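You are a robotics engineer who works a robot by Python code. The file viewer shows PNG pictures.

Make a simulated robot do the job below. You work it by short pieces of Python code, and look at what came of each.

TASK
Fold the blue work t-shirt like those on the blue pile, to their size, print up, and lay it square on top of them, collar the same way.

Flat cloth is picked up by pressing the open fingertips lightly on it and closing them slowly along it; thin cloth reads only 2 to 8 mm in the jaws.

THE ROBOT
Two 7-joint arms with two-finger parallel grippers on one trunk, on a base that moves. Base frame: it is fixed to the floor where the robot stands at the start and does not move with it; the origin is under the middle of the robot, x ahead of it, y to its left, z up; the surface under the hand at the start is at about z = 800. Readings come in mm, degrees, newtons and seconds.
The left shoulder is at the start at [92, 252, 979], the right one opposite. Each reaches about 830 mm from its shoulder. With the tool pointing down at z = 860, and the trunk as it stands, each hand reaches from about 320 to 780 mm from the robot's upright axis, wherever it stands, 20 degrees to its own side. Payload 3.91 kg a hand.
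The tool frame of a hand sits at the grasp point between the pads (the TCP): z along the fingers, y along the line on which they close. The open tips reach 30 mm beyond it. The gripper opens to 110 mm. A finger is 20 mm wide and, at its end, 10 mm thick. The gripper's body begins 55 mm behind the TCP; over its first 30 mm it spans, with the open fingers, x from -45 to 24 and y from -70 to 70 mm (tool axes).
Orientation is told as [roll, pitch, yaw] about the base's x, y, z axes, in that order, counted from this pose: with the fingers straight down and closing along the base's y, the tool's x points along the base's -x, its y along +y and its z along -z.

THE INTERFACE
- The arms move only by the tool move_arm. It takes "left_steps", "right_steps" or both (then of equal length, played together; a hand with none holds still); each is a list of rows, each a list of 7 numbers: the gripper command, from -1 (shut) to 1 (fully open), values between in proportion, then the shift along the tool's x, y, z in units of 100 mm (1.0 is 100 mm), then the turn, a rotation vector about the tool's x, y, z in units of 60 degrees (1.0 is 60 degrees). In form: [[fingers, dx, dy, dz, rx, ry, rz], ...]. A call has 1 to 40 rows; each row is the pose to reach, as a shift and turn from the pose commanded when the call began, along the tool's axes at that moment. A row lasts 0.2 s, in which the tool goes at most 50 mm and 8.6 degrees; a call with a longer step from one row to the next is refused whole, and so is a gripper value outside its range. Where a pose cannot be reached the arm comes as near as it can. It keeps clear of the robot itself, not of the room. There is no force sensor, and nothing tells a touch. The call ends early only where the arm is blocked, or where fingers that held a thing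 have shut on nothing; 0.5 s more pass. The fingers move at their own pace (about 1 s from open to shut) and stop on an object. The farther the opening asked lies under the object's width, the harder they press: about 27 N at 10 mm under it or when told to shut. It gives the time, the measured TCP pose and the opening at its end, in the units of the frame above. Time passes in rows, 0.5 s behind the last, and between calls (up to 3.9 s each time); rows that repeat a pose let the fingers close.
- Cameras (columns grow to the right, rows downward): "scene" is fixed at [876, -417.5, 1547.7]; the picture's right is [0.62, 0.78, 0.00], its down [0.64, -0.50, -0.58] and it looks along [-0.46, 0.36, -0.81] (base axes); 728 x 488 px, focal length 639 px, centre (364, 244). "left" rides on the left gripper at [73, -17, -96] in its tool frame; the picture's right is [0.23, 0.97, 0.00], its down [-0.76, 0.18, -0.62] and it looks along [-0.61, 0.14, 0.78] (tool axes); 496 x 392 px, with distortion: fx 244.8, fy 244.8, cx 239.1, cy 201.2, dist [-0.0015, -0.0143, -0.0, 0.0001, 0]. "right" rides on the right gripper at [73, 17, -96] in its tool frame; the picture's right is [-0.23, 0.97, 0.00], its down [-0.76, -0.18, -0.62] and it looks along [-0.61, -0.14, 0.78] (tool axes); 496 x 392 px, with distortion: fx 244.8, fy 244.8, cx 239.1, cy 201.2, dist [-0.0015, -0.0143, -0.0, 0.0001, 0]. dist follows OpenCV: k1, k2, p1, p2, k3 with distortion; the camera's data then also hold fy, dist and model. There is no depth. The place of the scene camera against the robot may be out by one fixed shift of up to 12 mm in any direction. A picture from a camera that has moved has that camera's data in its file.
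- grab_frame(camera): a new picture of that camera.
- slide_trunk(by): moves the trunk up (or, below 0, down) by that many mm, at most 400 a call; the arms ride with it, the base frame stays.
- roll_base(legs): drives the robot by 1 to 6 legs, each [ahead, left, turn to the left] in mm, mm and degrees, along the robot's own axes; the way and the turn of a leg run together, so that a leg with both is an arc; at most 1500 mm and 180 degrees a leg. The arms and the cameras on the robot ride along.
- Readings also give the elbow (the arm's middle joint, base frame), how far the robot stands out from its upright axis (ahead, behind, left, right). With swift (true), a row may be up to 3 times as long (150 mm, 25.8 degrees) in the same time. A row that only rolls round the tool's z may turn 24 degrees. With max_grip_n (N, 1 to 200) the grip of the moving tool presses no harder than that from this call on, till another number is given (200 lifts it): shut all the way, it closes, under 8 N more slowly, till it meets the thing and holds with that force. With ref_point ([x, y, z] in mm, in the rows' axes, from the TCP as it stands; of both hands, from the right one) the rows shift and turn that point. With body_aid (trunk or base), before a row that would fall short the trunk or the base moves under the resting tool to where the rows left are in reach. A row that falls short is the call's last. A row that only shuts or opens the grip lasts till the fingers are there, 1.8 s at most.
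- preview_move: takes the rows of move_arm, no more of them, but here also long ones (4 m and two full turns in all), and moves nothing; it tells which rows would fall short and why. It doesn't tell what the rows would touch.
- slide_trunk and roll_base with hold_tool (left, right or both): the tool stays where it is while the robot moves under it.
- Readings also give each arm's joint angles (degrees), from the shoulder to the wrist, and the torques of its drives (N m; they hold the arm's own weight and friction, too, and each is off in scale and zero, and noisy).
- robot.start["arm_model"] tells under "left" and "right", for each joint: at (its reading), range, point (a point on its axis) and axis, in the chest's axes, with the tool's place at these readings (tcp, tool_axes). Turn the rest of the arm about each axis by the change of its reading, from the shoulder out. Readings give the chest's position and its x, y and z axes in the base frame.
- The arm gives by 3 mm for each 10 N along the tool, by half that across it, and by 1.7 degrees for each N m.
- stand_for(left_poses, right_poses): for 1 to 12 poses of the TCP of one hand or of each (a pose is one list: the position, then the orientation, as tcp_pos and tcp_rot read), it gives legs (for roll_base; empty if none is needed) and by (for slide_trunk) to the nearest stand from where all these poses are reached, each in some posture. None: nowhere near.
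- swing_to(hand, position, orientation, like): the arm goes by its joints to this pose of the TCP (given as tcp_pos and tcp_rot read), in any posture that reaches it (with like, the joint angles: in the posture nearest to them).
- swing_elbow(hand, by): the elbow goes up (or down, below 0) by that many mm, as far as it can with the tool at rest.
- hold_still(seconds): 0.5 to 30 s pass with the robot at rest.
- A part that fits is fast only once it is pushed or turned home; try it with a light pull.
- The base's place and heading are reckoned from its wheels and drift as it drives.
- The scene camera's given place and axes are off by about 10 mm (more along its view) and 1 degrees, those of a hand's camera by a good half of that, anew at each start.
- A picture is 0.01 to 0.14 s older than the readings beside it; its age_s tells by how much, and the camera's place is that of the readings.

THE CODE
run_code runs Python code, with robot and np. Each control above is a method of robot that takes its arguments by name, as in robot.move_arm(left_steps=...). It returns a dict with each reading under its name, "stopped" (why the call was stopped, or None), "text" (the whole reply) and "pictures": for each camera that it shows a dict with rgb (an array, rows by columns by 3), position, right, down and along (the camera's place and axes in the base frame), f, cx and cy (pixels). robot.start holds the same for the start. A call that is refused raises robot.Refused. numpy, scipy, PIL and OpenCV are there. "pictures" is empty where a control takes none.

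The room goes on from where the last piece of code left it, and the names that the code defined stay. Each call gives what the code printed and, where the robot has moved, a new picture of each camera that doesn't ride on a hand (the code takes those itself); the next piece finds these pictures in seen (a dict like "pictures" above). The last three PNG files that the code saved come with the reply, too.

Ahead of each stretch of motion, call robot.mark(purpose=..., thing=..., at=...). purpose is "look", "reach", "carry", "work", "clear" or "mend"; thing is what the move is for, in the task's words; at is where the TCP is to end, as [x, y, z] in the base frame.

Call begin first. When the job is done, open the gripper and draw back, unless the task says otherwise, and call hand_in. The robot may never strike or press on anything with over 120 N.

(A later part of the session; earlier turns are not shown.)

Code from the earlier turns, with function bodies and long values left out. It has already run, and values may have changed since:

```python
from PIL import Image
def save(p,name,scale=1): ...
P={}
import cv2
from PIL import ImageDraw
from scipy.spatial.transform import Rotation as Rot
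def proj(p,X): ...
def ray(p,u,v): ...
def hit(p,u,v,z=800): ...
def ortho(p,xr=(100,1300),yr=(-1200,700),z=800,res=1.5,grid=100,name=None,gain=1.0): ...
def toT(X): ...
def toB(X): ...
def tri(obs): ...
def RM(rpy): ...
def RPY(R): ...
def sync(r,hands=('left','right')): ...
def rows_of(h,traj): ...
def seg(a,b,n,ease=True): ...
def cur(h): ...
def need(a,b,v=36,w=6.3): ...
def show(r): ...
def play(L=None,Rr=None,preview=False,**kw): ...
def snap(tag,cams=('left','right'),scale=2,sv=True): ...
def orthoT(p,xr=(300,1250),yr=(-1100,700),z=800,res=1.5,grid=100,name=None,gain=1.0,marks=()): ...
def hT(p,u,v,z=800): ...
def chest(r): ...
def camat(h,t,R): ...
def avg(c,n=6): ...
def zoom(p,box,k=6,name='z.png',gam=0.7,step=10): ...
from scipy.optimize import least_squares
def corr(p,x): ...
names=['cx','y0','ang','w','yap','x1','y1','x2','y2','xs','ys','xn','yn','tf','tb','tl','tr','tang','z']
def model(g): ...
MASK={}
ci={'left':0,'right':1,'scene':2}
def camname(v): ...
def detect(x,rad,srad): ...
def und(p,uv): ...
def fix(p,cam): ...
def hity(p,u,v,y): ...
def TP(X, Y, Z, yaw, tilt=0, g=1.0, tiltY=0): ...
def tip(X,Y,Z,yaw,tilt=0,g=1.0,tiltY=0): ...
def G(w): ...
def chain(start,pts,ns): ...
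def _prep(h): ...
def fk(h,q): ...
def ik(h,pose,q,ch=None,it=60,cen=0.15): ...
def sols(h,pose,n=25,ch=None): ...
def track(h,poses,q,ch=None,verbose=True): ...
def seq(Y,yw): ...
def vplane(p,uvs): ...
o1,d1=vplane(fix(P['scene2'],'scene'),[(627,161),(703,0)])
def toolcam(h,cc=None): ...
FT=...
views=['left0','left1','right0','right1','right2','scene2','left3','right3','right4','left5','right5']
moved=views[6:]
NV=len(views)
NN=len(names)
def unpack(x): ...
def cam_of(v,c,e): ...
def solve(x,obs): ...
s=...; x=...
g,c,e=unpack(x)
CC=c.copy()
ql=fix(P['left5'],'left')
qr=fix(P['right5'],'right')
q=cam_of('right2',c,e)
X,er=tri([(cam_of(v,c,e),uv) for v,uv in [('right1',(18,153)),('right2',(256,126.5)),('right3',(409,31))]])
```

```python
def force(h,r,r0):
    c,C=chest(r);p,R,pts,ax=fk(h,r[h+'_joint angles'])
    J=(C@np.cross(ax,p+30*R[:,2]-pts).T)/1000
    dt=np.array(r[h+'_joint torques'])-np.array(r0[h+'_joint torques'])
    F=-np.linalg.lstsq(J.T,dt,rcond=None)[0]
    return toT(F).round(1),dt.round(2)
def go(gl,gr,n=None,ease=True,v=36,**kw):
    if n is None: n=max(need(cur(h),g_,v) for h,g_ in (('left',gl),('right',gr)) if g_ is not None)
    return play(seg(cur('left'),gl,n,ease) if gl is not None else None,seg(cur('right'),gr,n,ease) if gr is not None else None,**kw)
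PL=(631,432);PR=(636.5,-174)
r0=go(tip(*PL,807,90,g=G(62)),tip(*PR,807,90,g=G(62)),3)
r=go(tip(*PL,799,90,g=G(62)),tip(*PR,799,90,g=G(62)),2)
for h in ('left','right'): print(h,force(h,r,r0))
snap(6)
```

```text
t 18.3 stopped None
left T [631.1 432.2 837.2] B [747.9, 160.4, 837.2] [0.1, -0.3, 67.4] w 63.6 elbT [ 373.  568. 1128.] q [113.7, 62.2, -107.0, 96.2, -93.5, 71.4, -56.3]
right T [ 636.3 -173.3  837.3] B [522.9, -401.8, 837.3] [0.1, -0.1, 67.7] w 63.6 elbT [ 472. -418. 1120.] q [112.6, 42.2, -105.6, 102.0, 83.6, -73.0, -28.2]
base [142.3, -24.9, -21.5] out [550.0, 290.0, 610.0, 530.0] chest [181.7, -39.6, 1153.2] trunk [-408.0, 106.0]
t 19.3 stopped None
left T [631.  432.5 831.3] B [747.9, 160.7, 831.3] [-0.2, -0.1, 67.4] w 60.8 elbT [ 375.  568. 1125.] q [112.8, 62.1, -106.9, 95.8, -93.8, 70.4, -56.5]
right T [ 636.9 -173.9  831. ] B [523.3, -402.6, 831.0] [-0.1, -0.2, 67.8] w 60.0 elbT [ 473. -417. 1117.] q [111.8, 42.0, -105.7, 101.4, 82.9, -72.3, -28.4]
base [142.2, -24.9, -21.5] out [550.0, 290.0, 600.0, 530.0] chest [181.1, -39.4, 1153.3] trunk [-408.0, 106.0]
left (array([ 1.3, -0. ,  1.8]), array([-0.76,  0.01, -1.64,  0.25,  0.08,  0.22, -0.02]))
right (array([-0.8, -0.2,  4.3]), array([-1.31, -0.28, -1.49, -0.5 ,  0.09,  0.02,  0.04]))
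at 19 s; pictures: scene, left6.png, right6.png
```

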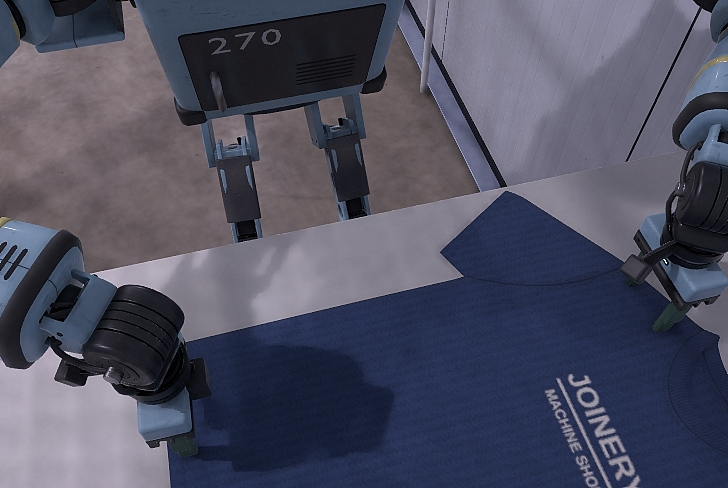

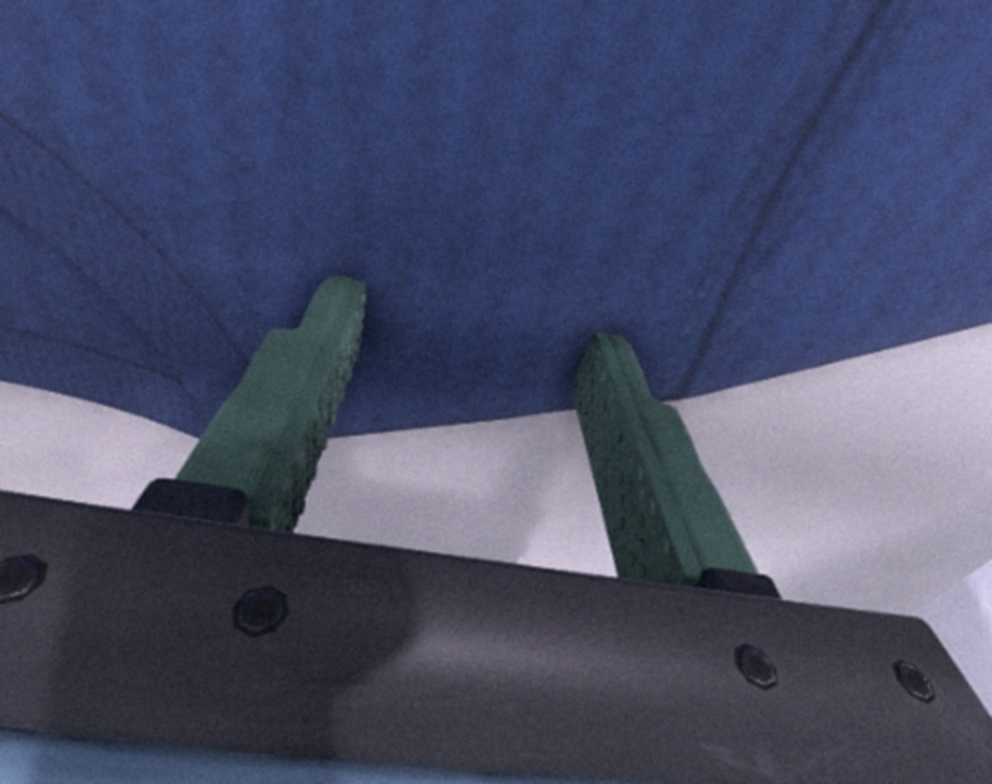

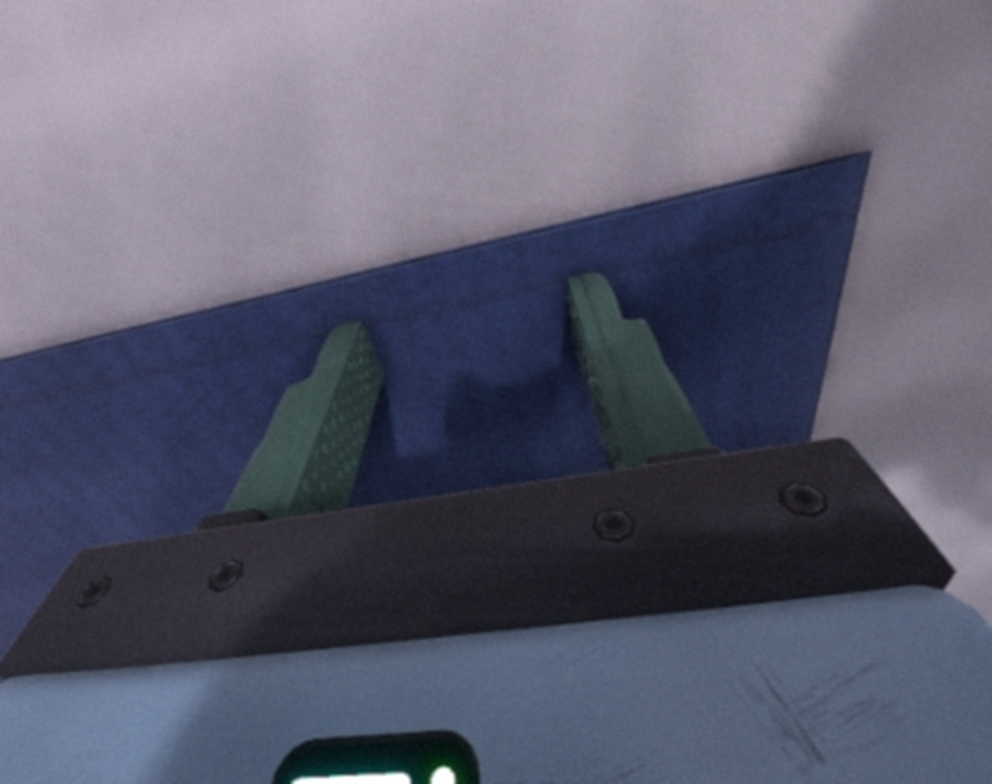

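```python
robot.mark(purpose="work",thing="blue work t-shirt, pinch the near fold line",at=list(tip(*PL,801,90)[0]))
ws=[60,54,48,42,36,30,24,18,13,0,0]
L=[tip(*PL,797.5,90,g=G(w)) for w in ws];Rr=[tip(*PR,797.5,90,g=G(w)) for w in ws]
r=play(L,Rr)
for h in ('left','right'): print(h,force(h,r,r0))
snap(7)
```

```text
t 29.2 stopped None
left T [631.6 431.7 831.3] B [748.2, 159.7, 831.3] [-0.4, 0.1, 67.4] w 4.0 elbT [ 373.  568. 1125.] q [112.6, 62.2, -106.7, 95.8, -93.9, 70.2, -56.5]
right T [ 637.2 -173.5  830.9] B [523.7, -402.3, 830.9] [-0.2, -0.1, 67.8] w 6.4 elbT [ 472. -417. 1116.] q [111.6, 41.9, -105.4, 101.3, 82.8, -72.6, -28.4]
base [142.2, -24.9, -21.5] out [560.0, 290.0, 600.0, 530.0] chest [180.9, -39.4, 1153.2] trunk [-408.0, 106.0]
left (array([ 2.3, -2.7,  3.1]), array([-2.2 ,  1.8 , -1.97, -0.42, -0.12,  0.34, -0.07]))
right (array([-1.3, -1. ,  7.1]), array([-2.48, -0.7 , -1.93, -0.58,  0.03, -0.02,  0.02]))
at 29 s; pictures: scene, left7.png, right7.png
```

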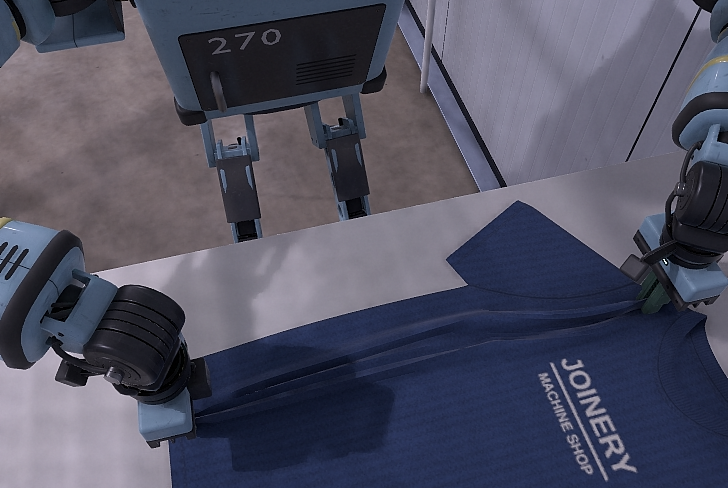

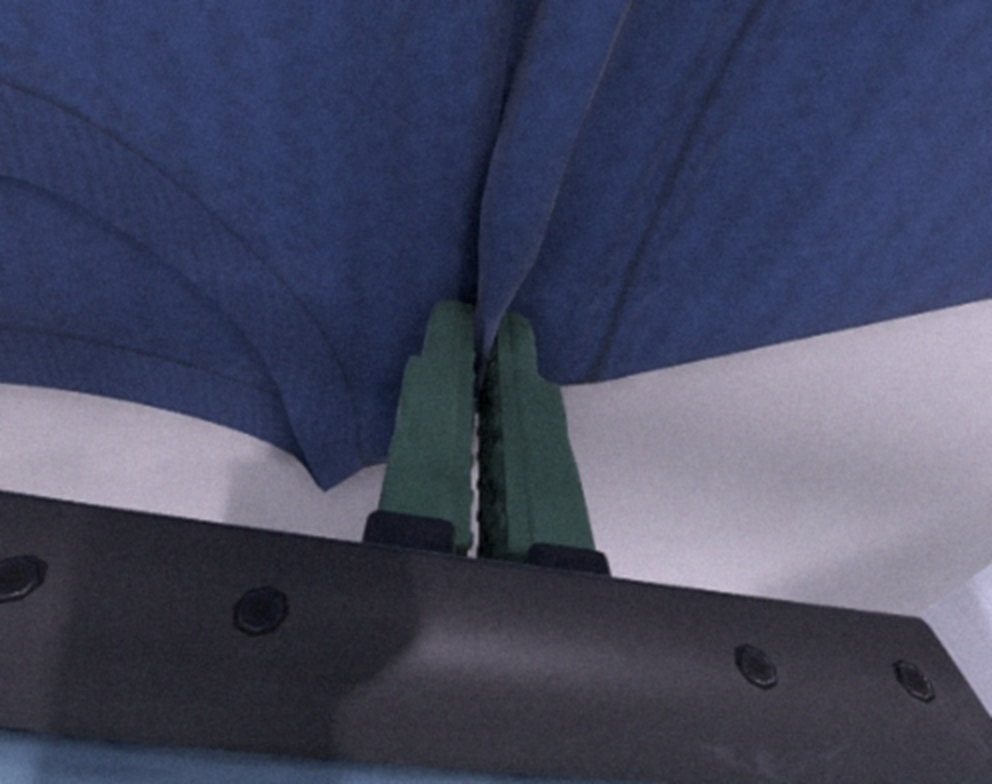

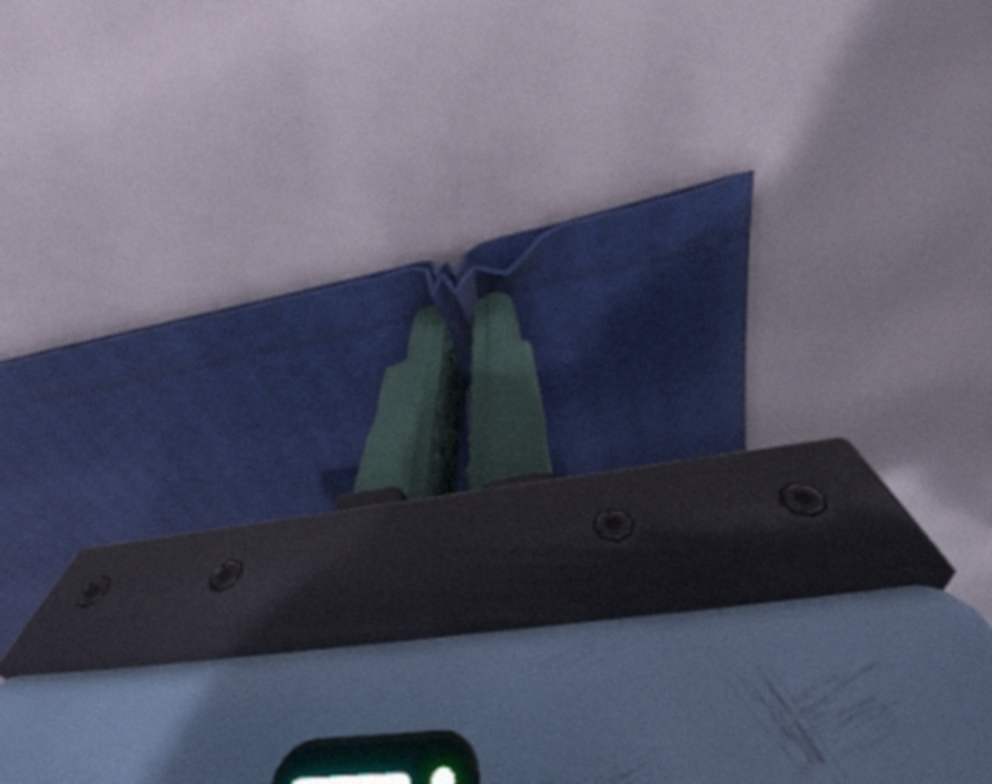

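```python
def both(dX,Z,g=-1,tilt=0,sp=0): return tip(PL[0]+dX,PL[1]+sp,Z,90,tilt,g),tip(PR[0]+dX,PR[1]-sp,Z,90,tilt,g)
def path2(pts):
    B=[both(*p) for p in pts]; return [b[0] for b in B],[b[1] for b in B]
ts=np.linspace(0,1,13)[1:];ts=0.4*ts+0.6*(3*ts**2-2*ts**3)
L,Rr=path2([(118*t**1.3,799+236*t,-1,0,2*t) for t in ts])
r=play(L,Rr,preview=True)
if 'every row' in r['text']:
    robot.mark(purpose="work",thing="blue work t-shirt, fold the near side under",at=list(L[-1][0]))
    r=play(L,Rr); snap(8)
```

```text
every row is in reach
t 32.0 stopped None
left T [ 749.   434.3 1065.9] B [857.8, 117.6, 1065.9] [0.1, 0.0, 67.6] w 4.0 elbT [ 449.  493. 1211.] q [131.7, 43.1, -98.5, 60.9, -81.1, 97.5, -73.3]
right T [ 753.7 -176.2 1065.6] B [630.5, -449.0, 1065.6] [-0.2, -0.1, 67.8] w 6.4 elbT [ 502. -353. 1217.] q [130.2, 29.3, -95.0, 69.1, 100.7, -96.0, -49.5]
base [142.2, -24.9, -21.5] out [670.0, 290.0, 530.0, 460.0] chest [181.6, -39.4, 1153.6] trunk [-408.0, 106.0]
at 33 s; pictures: scene, left8.png, right8.png
```

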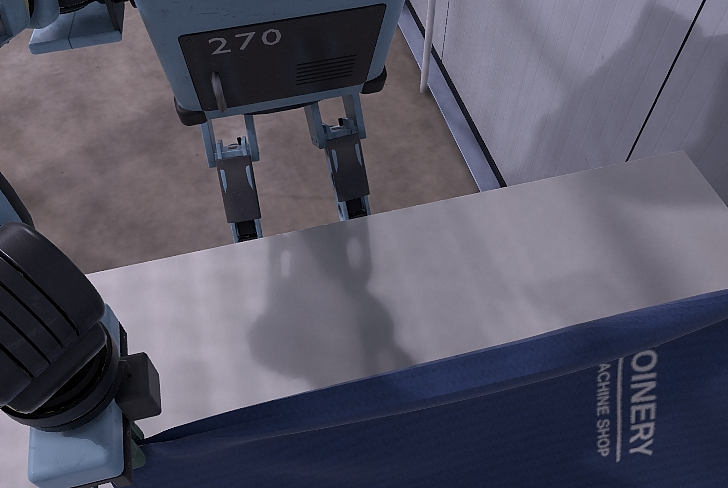

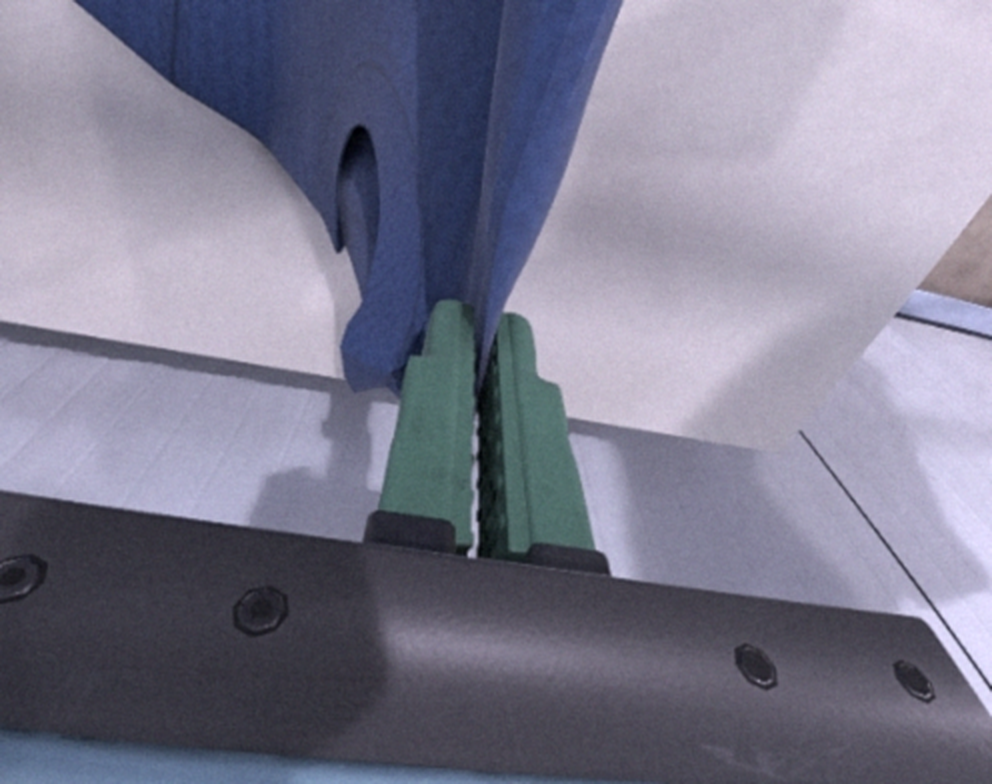

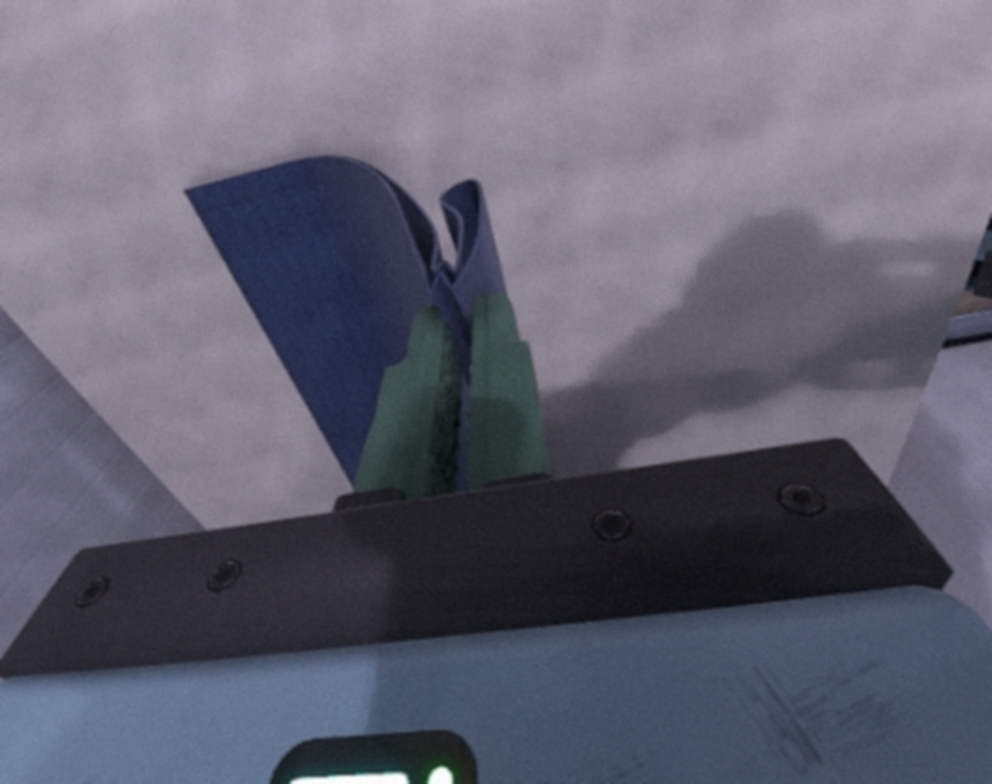

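```python
def overlay(p,lines,name,k=2,gam=0.7):
    a=np.clip(p['rgb'].astype(float)/255,0,1)**gam*255
    I=Image.fromarray(a.astype('uint8'));I=I.resize((I.width*k,I.height*k),Image.BICUBIC);D=ImageDraw.Draw(I)
    for pts,col in lines:
        pts=np.array(pts,float);pp=np.concatenate([np.linspace(a_,b_,12) for a_,b_ in zip(pts[:-1],pts[1:])])
        uv,z=proj(p,toB(pp));D.line([tuple((u+.5)*k) for u,zz in zip(uv,z) if zz>0],fill=col)
    I.save(name)
ps=avg('scene');P['scene8']=ps
def sceneq(p):
    # scene camera in the present odometry frame
    q=corr(p,CC[2]);o=e[NV];Rz=Rot.from_euler('z',-o[0],degrees=True).as_matrix();c0=np.array([142,-25,0.])
    q['position']=c0+Rz@(q['position']-c0-[o[1],o[2],0])
    for k in ('right','down','along'): q[k]=Rz@q[k]
    return q
qs=sceneq(ps)
overlay(qs,[([(754,-176,1035),(749,434,1035)],'red'),([(754,-176,1005),(749,434,1005)],'yellow')],'a.png')
```

```text
at 33 s; pictures: a.png
```

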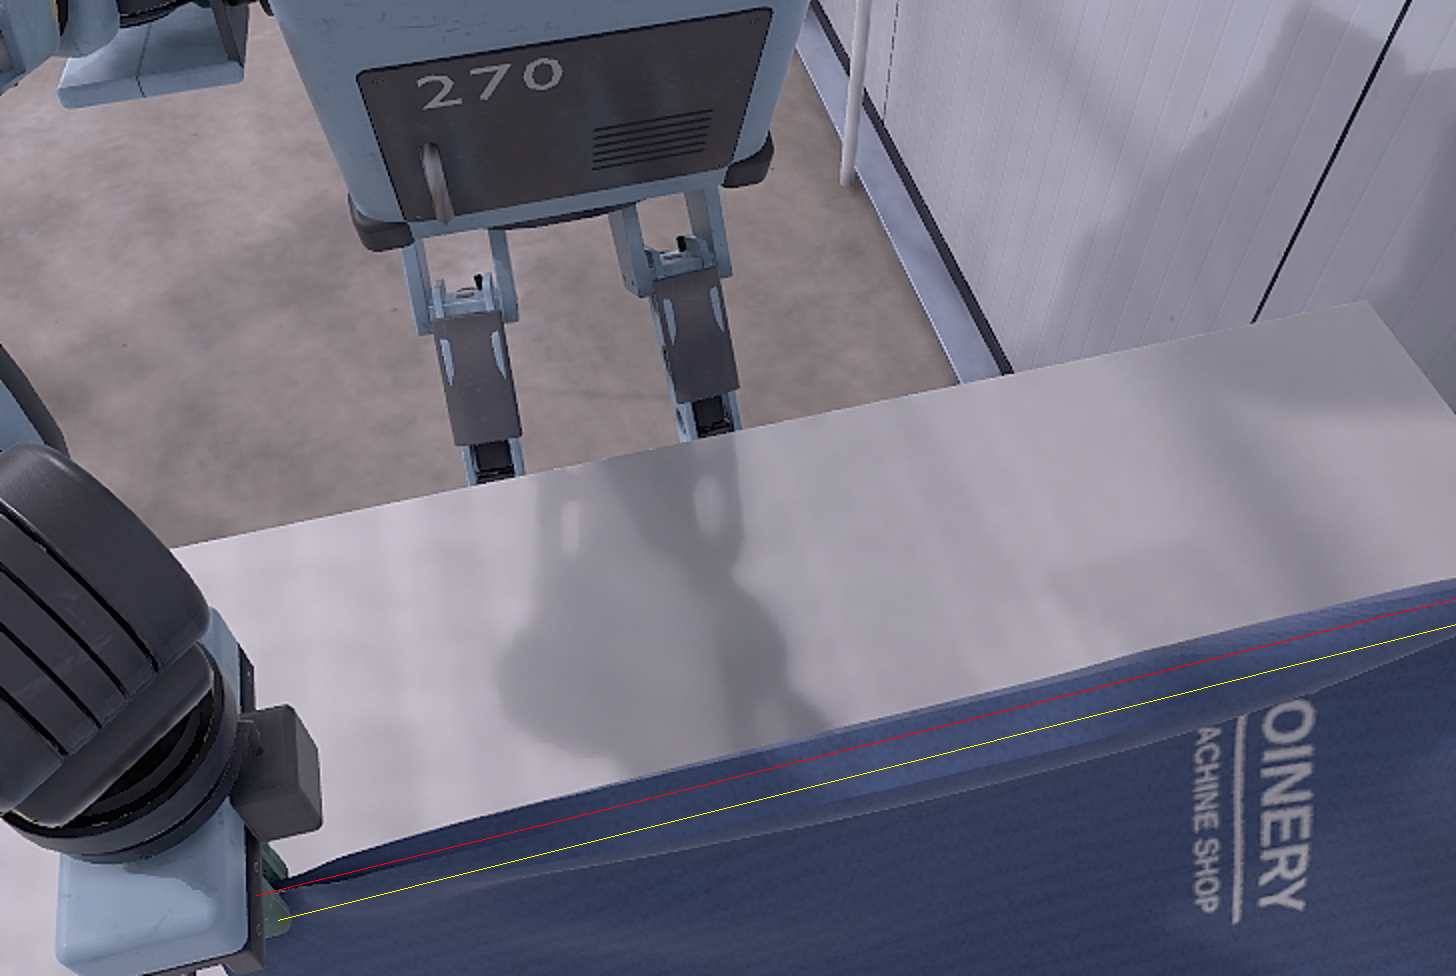

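```python
ts=np.linspace(0,1,17)[1:];ts=0.5*ts+0.5*(3*ts**2-2*ts**3)
L,Rr=path2([(118-223*t,1035-223*(t**1.12),-1,8*t,2) for t in ts])
r=play(L,Rr,preview=True)
if 'every row' in r['text']:
    robot.mark(purpose="work",thing="blue work t-shirt, fold the near side under",at=list(L[-1][0]))
    r=play(L,Rr); snap(9)
```

```text
every row is in reach
t 36.7 stopped None
left T [521.5 434.4 842.2] B [647.3, 204.0, 842.2] [-7.7, 0.1, 67.6] w 4.0 elbT [ 264.  612. 1131.] q [112.4, 82.4, -108.6, 124.2, -108.9, 66.5, -45.0]
right T [ 526.8 -175.3  842.1] B [420.9, -362.1, 842.1] [-8.3, -0.1, 67.9] w 6.4 elbT [ 431. -463. 1120.] q [112.1, 52.5, -109.8, 131.2, 64.2, -73.5, -5.6]
base [142.3, -24.9, -21.5] out [440.0, 290.0, 650.0, 570.0] chest [181.4, -39.2, 1154.1] trunk [-408.0, 106.0]
at 37 s; pictures: scene, left9.png, right9.png
```

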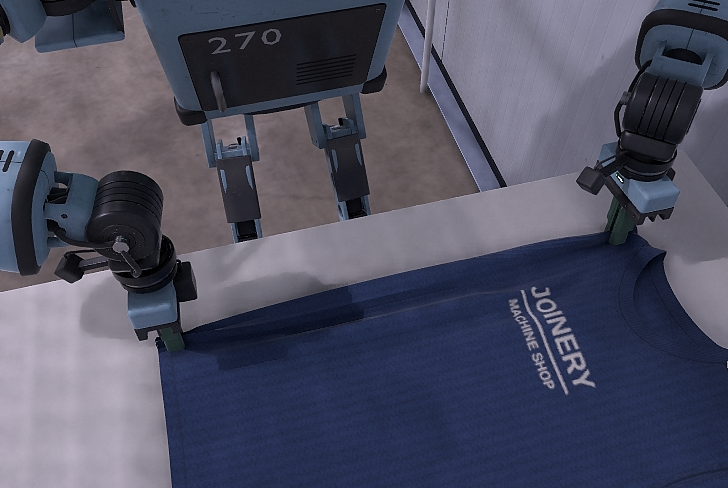

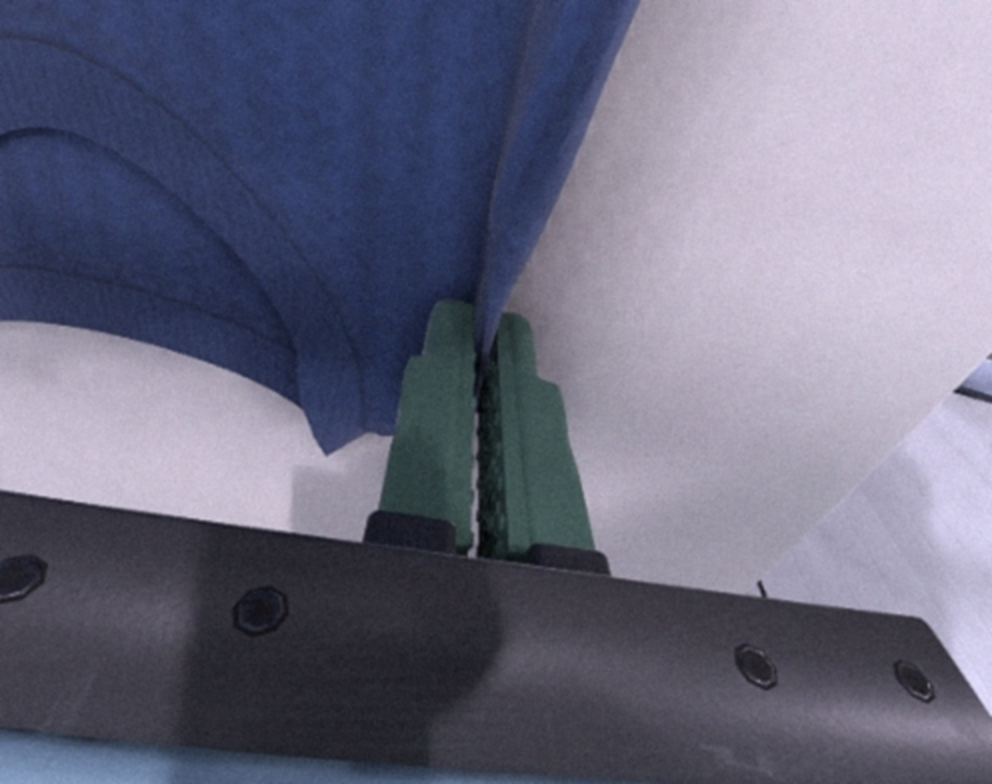

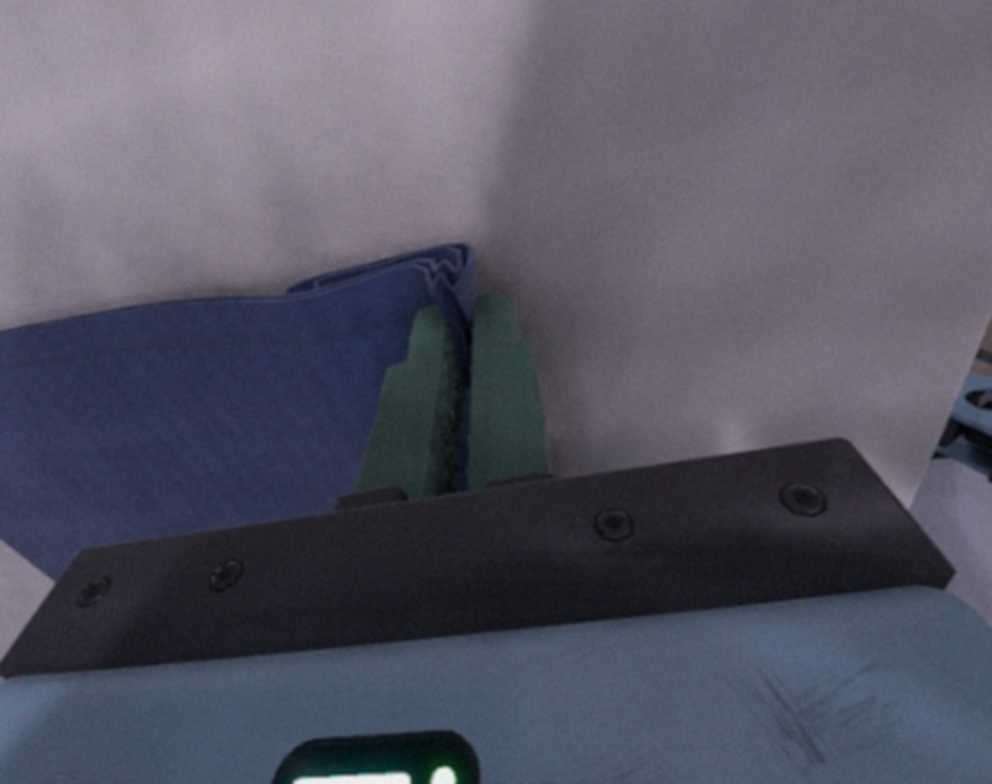

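```python
robot.mark(purpose="clear",thing="blue work t-shirt",at=list(both(-105,870)[0][0]))
L,Rr=path2([(-105,812,G(50),8,2),(-106,822,G(50),7,2),(-105,845,G(50),6,2)])
r=play(L,Rr)
robot.mark(purpose="reach",thing="blue work t-shirt, far fold line at shoulder and hem",at=list(both(145,801)[0][0]))
L,Rr=path2([(-98,872,G(50),5,2),(-78,895,G(50),4,2),(-45,912,G(48),3,2),(-5,922,G(46),2,2),(38,925,G(44),1,2),(80,922,G(44),0,1),(115,915,G(44),0,0),(138,905,G(44),0,0)])
r=play(L,Rr); snap(10,sv=False)
ps=avg('scene');P['scene10']=ps;qs=sceneq(ps)
orthoT(qs,xr=(400,1050),yr=(-300,600),z=803,res=0.8,grid=50,name='a.png',gain=1.6)
save(P['left10'],'left10.png',2);save(P['right10'],'right10.png',2)
```

```text
t 38.4 stopped None
left T [522.7 433.9 875.6] B [648.3, 203.1, 875.6] [-5.9, 0.2, 67.5] w 49.6 elbT [ 261.  613. 1137.] q [115.3, 83.2, -104.8, 124.9, -103.1, 72.8, -47.2]
right T [ 527.6 -176.2  875.1] B [421.3, -363.2, 875.1] [-6.1, -0.2, 68.0] w 49.6 elbT [ 428. -467. 1136.] q [115.7, 53.5, -106.6, 131.8, 72.3, -76.5, -8.5]
base [142.2, -24.9, -21.5] out [440.0, 290.0, 650.0, 570.0] chest [181.4, -39.3, 1154.0] trunk [-408.0, 106.0]
t 40.6 stopped None
left T [768.8 431.4 935.8] B [875.0, 107.4, 935.8] [0.2, 0.0, 67.6] w 43.2 elbT [ 467.  482. 1154.] q [118.9, 40.5, -100.5, 56.8, -83.3, 84.3, -75.1]
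right T [ 773.3 -173.4  935.6] B [649.7, -453.9, 935.6] [-0.2, 0.0, 68.0] w 43.6 elbT [ 515. -340. 1155.] q [118.8, 27.1, -99.2, 65.3, 95.5, -83.7, -51.8]
base [142.2, -24.9, -21.5] out [690.0, 290.0, 520.0, 450.0] chest [180.9, -38.9, 1154.0] trunk [-408.0, 106.0]
at 41 s; pictures: scene, a.png, left10.png, right10.png
```

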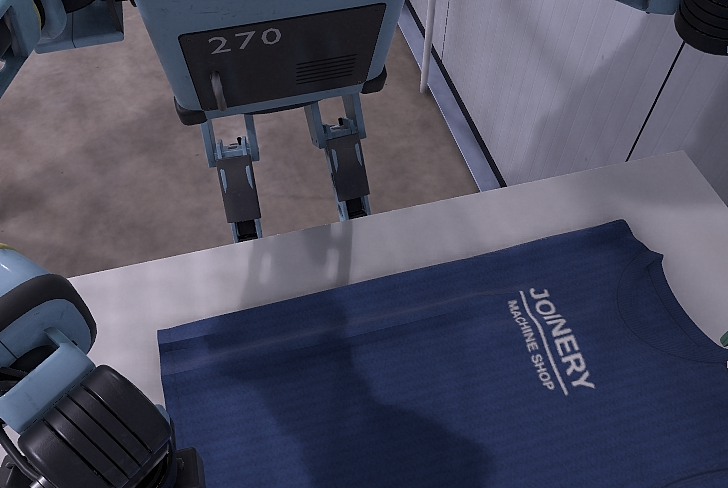

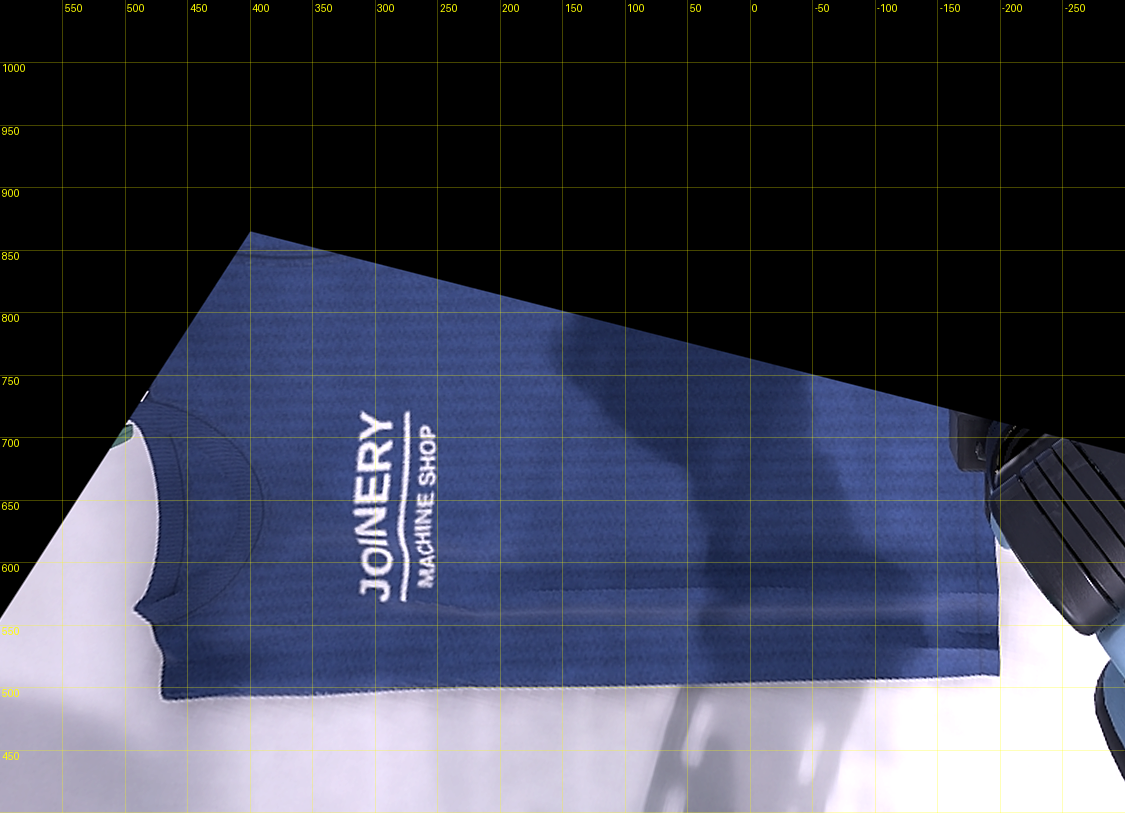

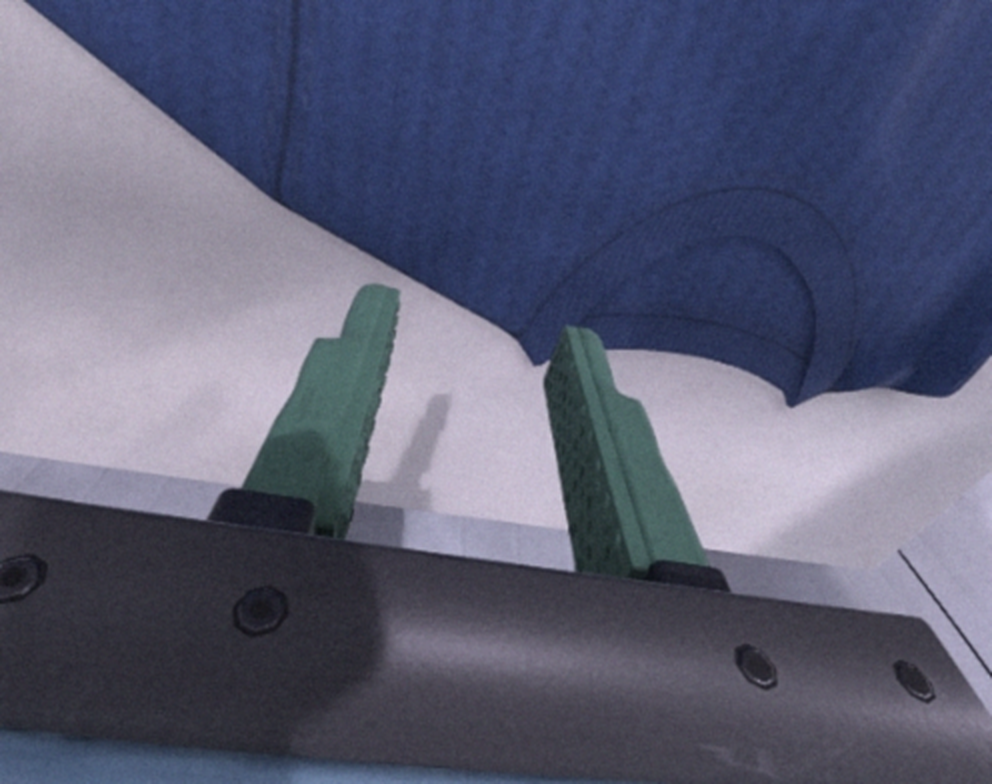

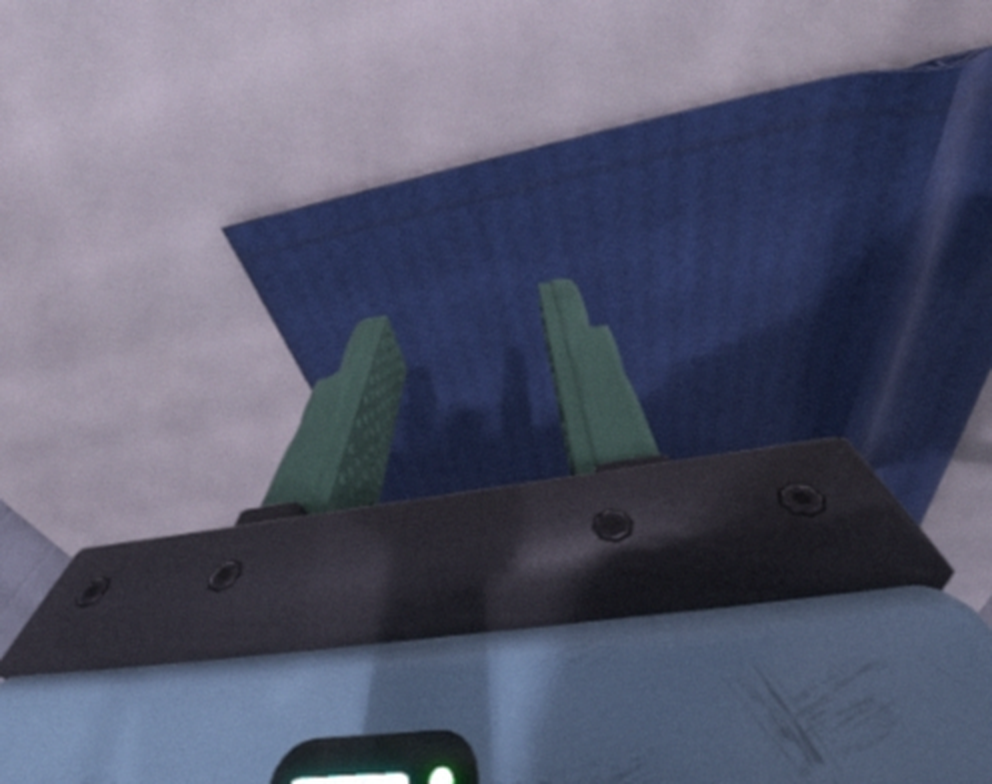

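```python
P['left10']=avg('left');P['right10']=avg('right')
ql=fix(P['left10'],'left');qr=fix(P['right10'],'right')
print('L far shoulder',hT(ql,138.5,101,801),'neck',hT(ql,267,183,801),hT(ql,396,203.5,806),'crease',hT(ql,477,198,808))
print('R far corner',hT(qr,111,114,801),hT(qr,155,194,801),'crease',hT(qr,460,262,806),hT(qr,495,187,806))
orthoT(ql,xr=(450,1000),yr=(280,600),z=803,res=0.6,grid=50,name='a.png',gain=1.6)
orthoT(qr,xr=(450,1000),yr=(-300,100),z=803,res=0.6,grid=50,name='b.png',gain=1.8)
zoom(P['right10'],(380,0,496,120),8,'c.png',gam=0.5)
```

```text
L far shoulder [852.4 447.1 801. ] neck [718.4 504.2 801. ] [567.3 494.8 806. ] crease [482.5 465.3 808. ]
R far corner [ 891.5 -193.4  801. ] [891.1 -96.  801. ] crease [499.2 115.5 806. ] [503.7 -25.2 806. ]
at 41 s; pictures: a.png, b.png, c.png
```

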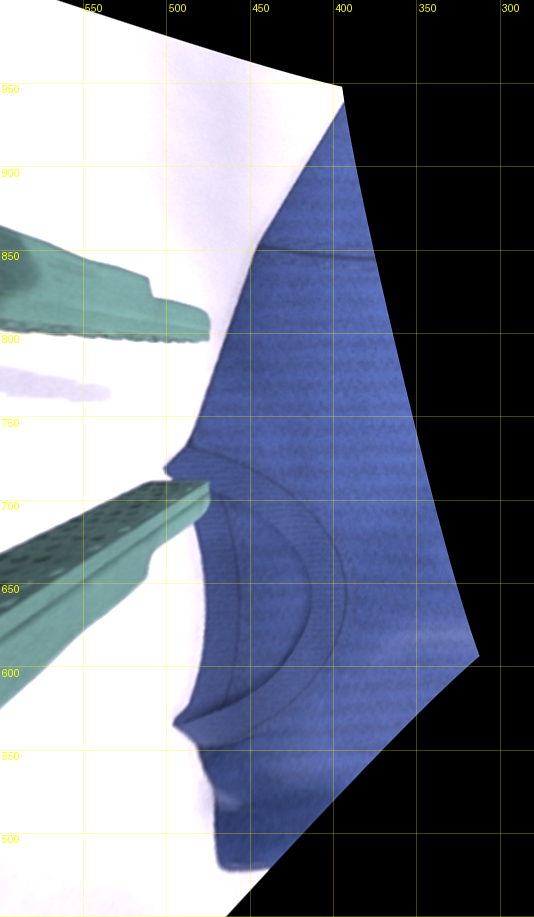

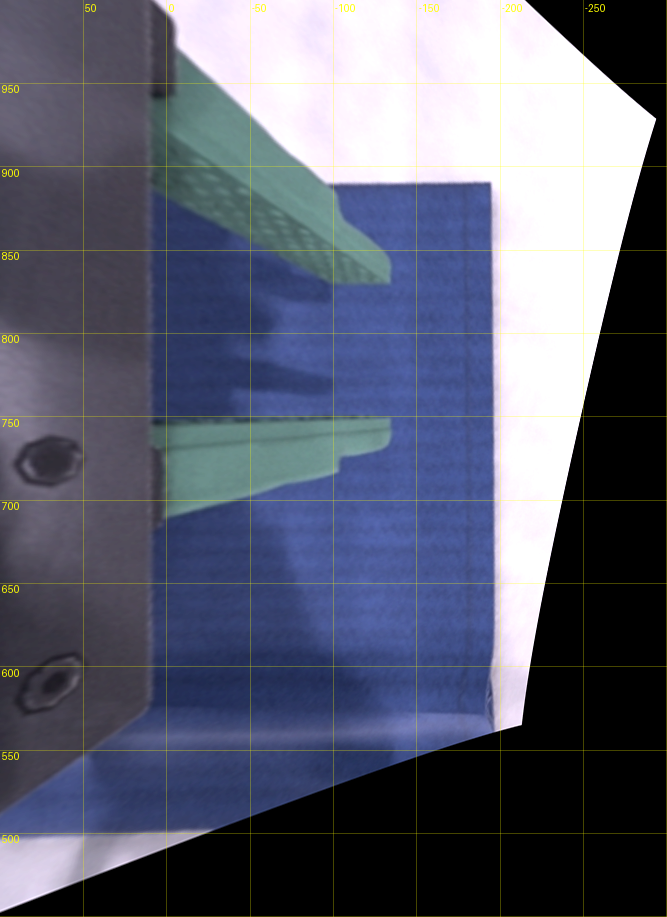

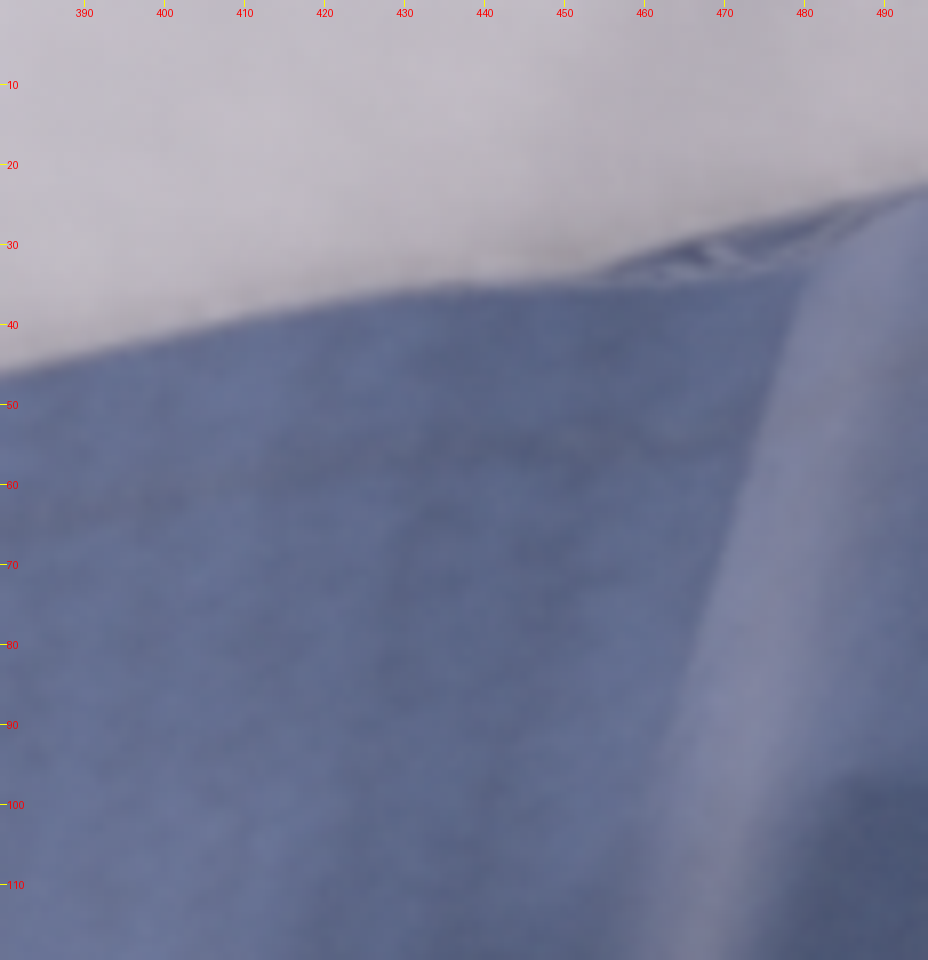

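```python
PL=(773,436);PR=(780,-170)
r0=go(*both(0,808,G(46)),4)
r=go(*both(0,797.5,G(46)),2)
for h in ('left','right'): print(h,force(h,r,r0))
snap(11)
```

```text
t 41.8 stopped None
left T [772.9 436.2 838.4] B [880.6, 110.3, 838.4] [0.2, -0.1, 67.6] w 46.4 elbT [ 476.  465. 1105.] q [109.0, 37.0, -100.6, 49.2, -84.5, 75.3, -78.8]
right T [ 779.9 -169.   838.5] B [657.4, -452.3, 838.5] [-0.2, 0.0, 68.0] w 43.6 elbT [ 521. -319. 1105.] q [109.9, 23.2, -101.5, 58.1, 92.5, -75.1, -54.4]
base [142.3, -24.9, -21.5] out [700.0, 290.0, 500.0, 430.0] chest [181.6, -39.4, 1153.8] trunk [-408.0, 106.0]
t 42.8 stopped None
left T [773.5 436.3 832.1] B [881.2, 110.2, 832.1] [-0.1, -0.1, 67.6] w 43.2 elbT [ 477.  463. 1101.] q [108.2, 36.5, -100.5, 48.2, -84.6, 74.5, -79.3]
right T [ 779.5 -169.1  829.5] B [657.0, -452.2, 829.5] [-0.3, -0.1, 68.0] w 43.6 elbT [ 520. -317. 1100.] q [108.9, 22.8, -101.4, 57.2, 92.0, -74.3, -54.7]
base [142.3, -24.9, -21.5] out [700.0, 290.0, 500.0, 430.0] chest [180.4, -39.2, 1153.6] trunk [-408.0, 106.0]
left (array([-0. ,  0.5,  9.1]), array([-5.41, -0.31, -1.62,  0.63,  0.14, -0.12,  0.05]))
right (array([1.1, 0.1, 2.3]), array([-1.62, -0.1 , -0.96,  0.17,  0.21, -0.22, -0.06]))
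at 43 s; pictures: scene, left11.png, right11.png
```

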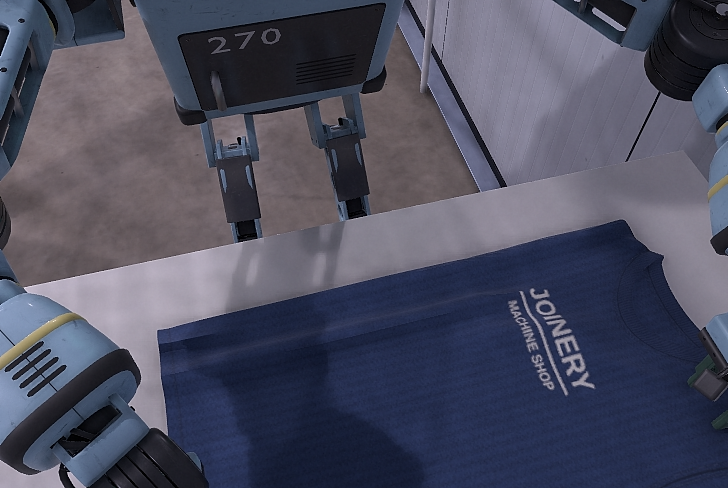

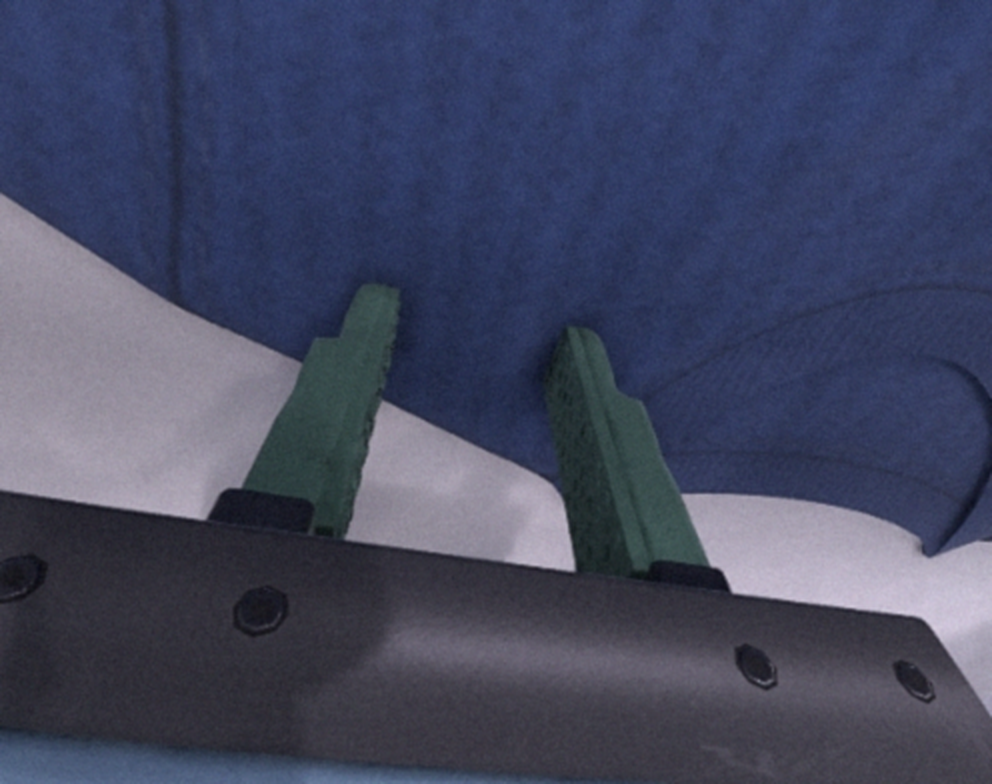

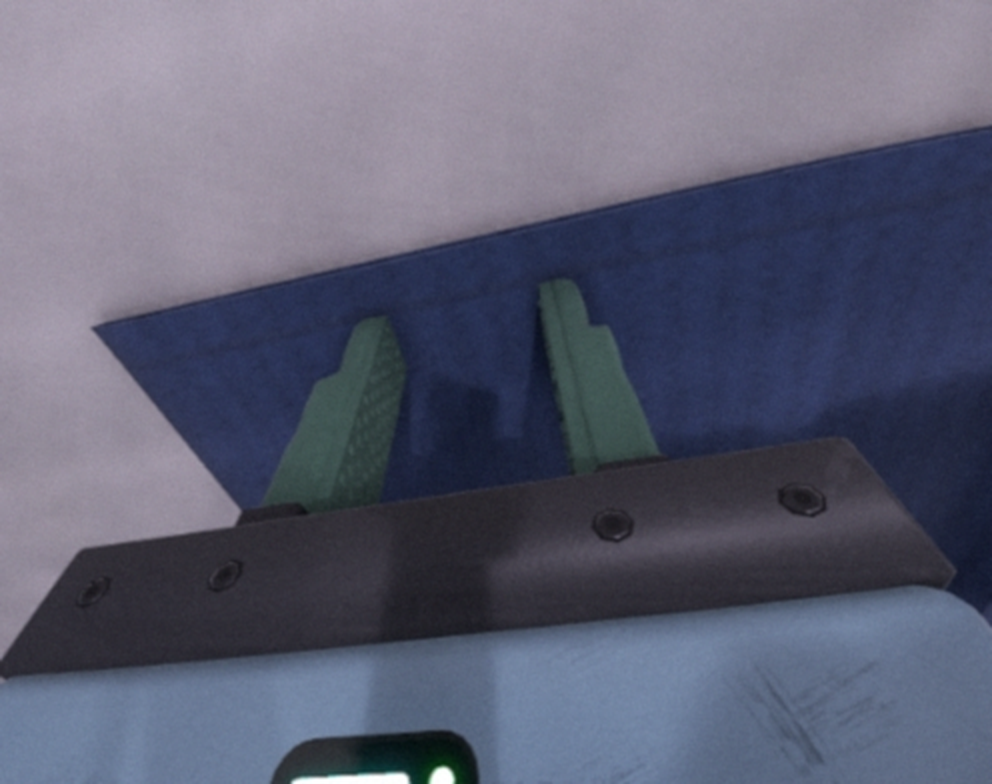

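```python
robot.mark(purpose="work",thing="blue work t-shirt, pinch the far fold line",at=list(both(-19,801)[0][0]))
ws=[39,34,29,24,19,14,0,0,0]
dxs=[-2,-4.5,-7,-9.5,-12,-14.5,-17,-19,-19]
L=[tip(PL[0]+d,PL[1],798,90,g=G(w)) for w,d in zip(ws,dxs)];Rr=[tip(PR[0]+d,PR[1],796.3,90,g=G(w)) for w,d in zip(ws,dxs)]
r=play(L,Rr)
for h in ('left','right'): print(h,force(h,r,r0))
snap(12)
```

```text
t 44.7 stopped None
left T [755.4 435.6 832.4] B [864.2, 116.4, 832.4] [-0.4, 0.0, 67.6] w 5.6 elbT [ 463.  485. 1109.] q [110.0, 41.1, -103.4, 57.4, -84.5, 72.6, -74.8]
right T [ 761.9 -169.2  829.5] B [640.7, -445.7, 829.5] [-0.4, 0.0, 67.7] w 6.4 elbT [ 514. -335. 1102.] q [109.4, 26.1, -101.7, 64.6, 90.6, -74.0, -50.2]
base [142.3, -24.9, -21.5] out [680.0, 290.0, 520.0, 450.0] chest [180.9, -39.4, 1153.2] trunk [-408.0, 106.0]
left (array([ 1. , -0.1,  8.6]), array([-5.87,  0.44, -0.99,  0.09,  0.06,  0.46, -0.01]))
right (array([ 1.2, -0.3,  6.5]), array([-4.23, -0.19, -1.61,  0.14,  0.31, -0.38, -0.04]))
at 45 s; pictures: scene, left12.png, right12.png
```

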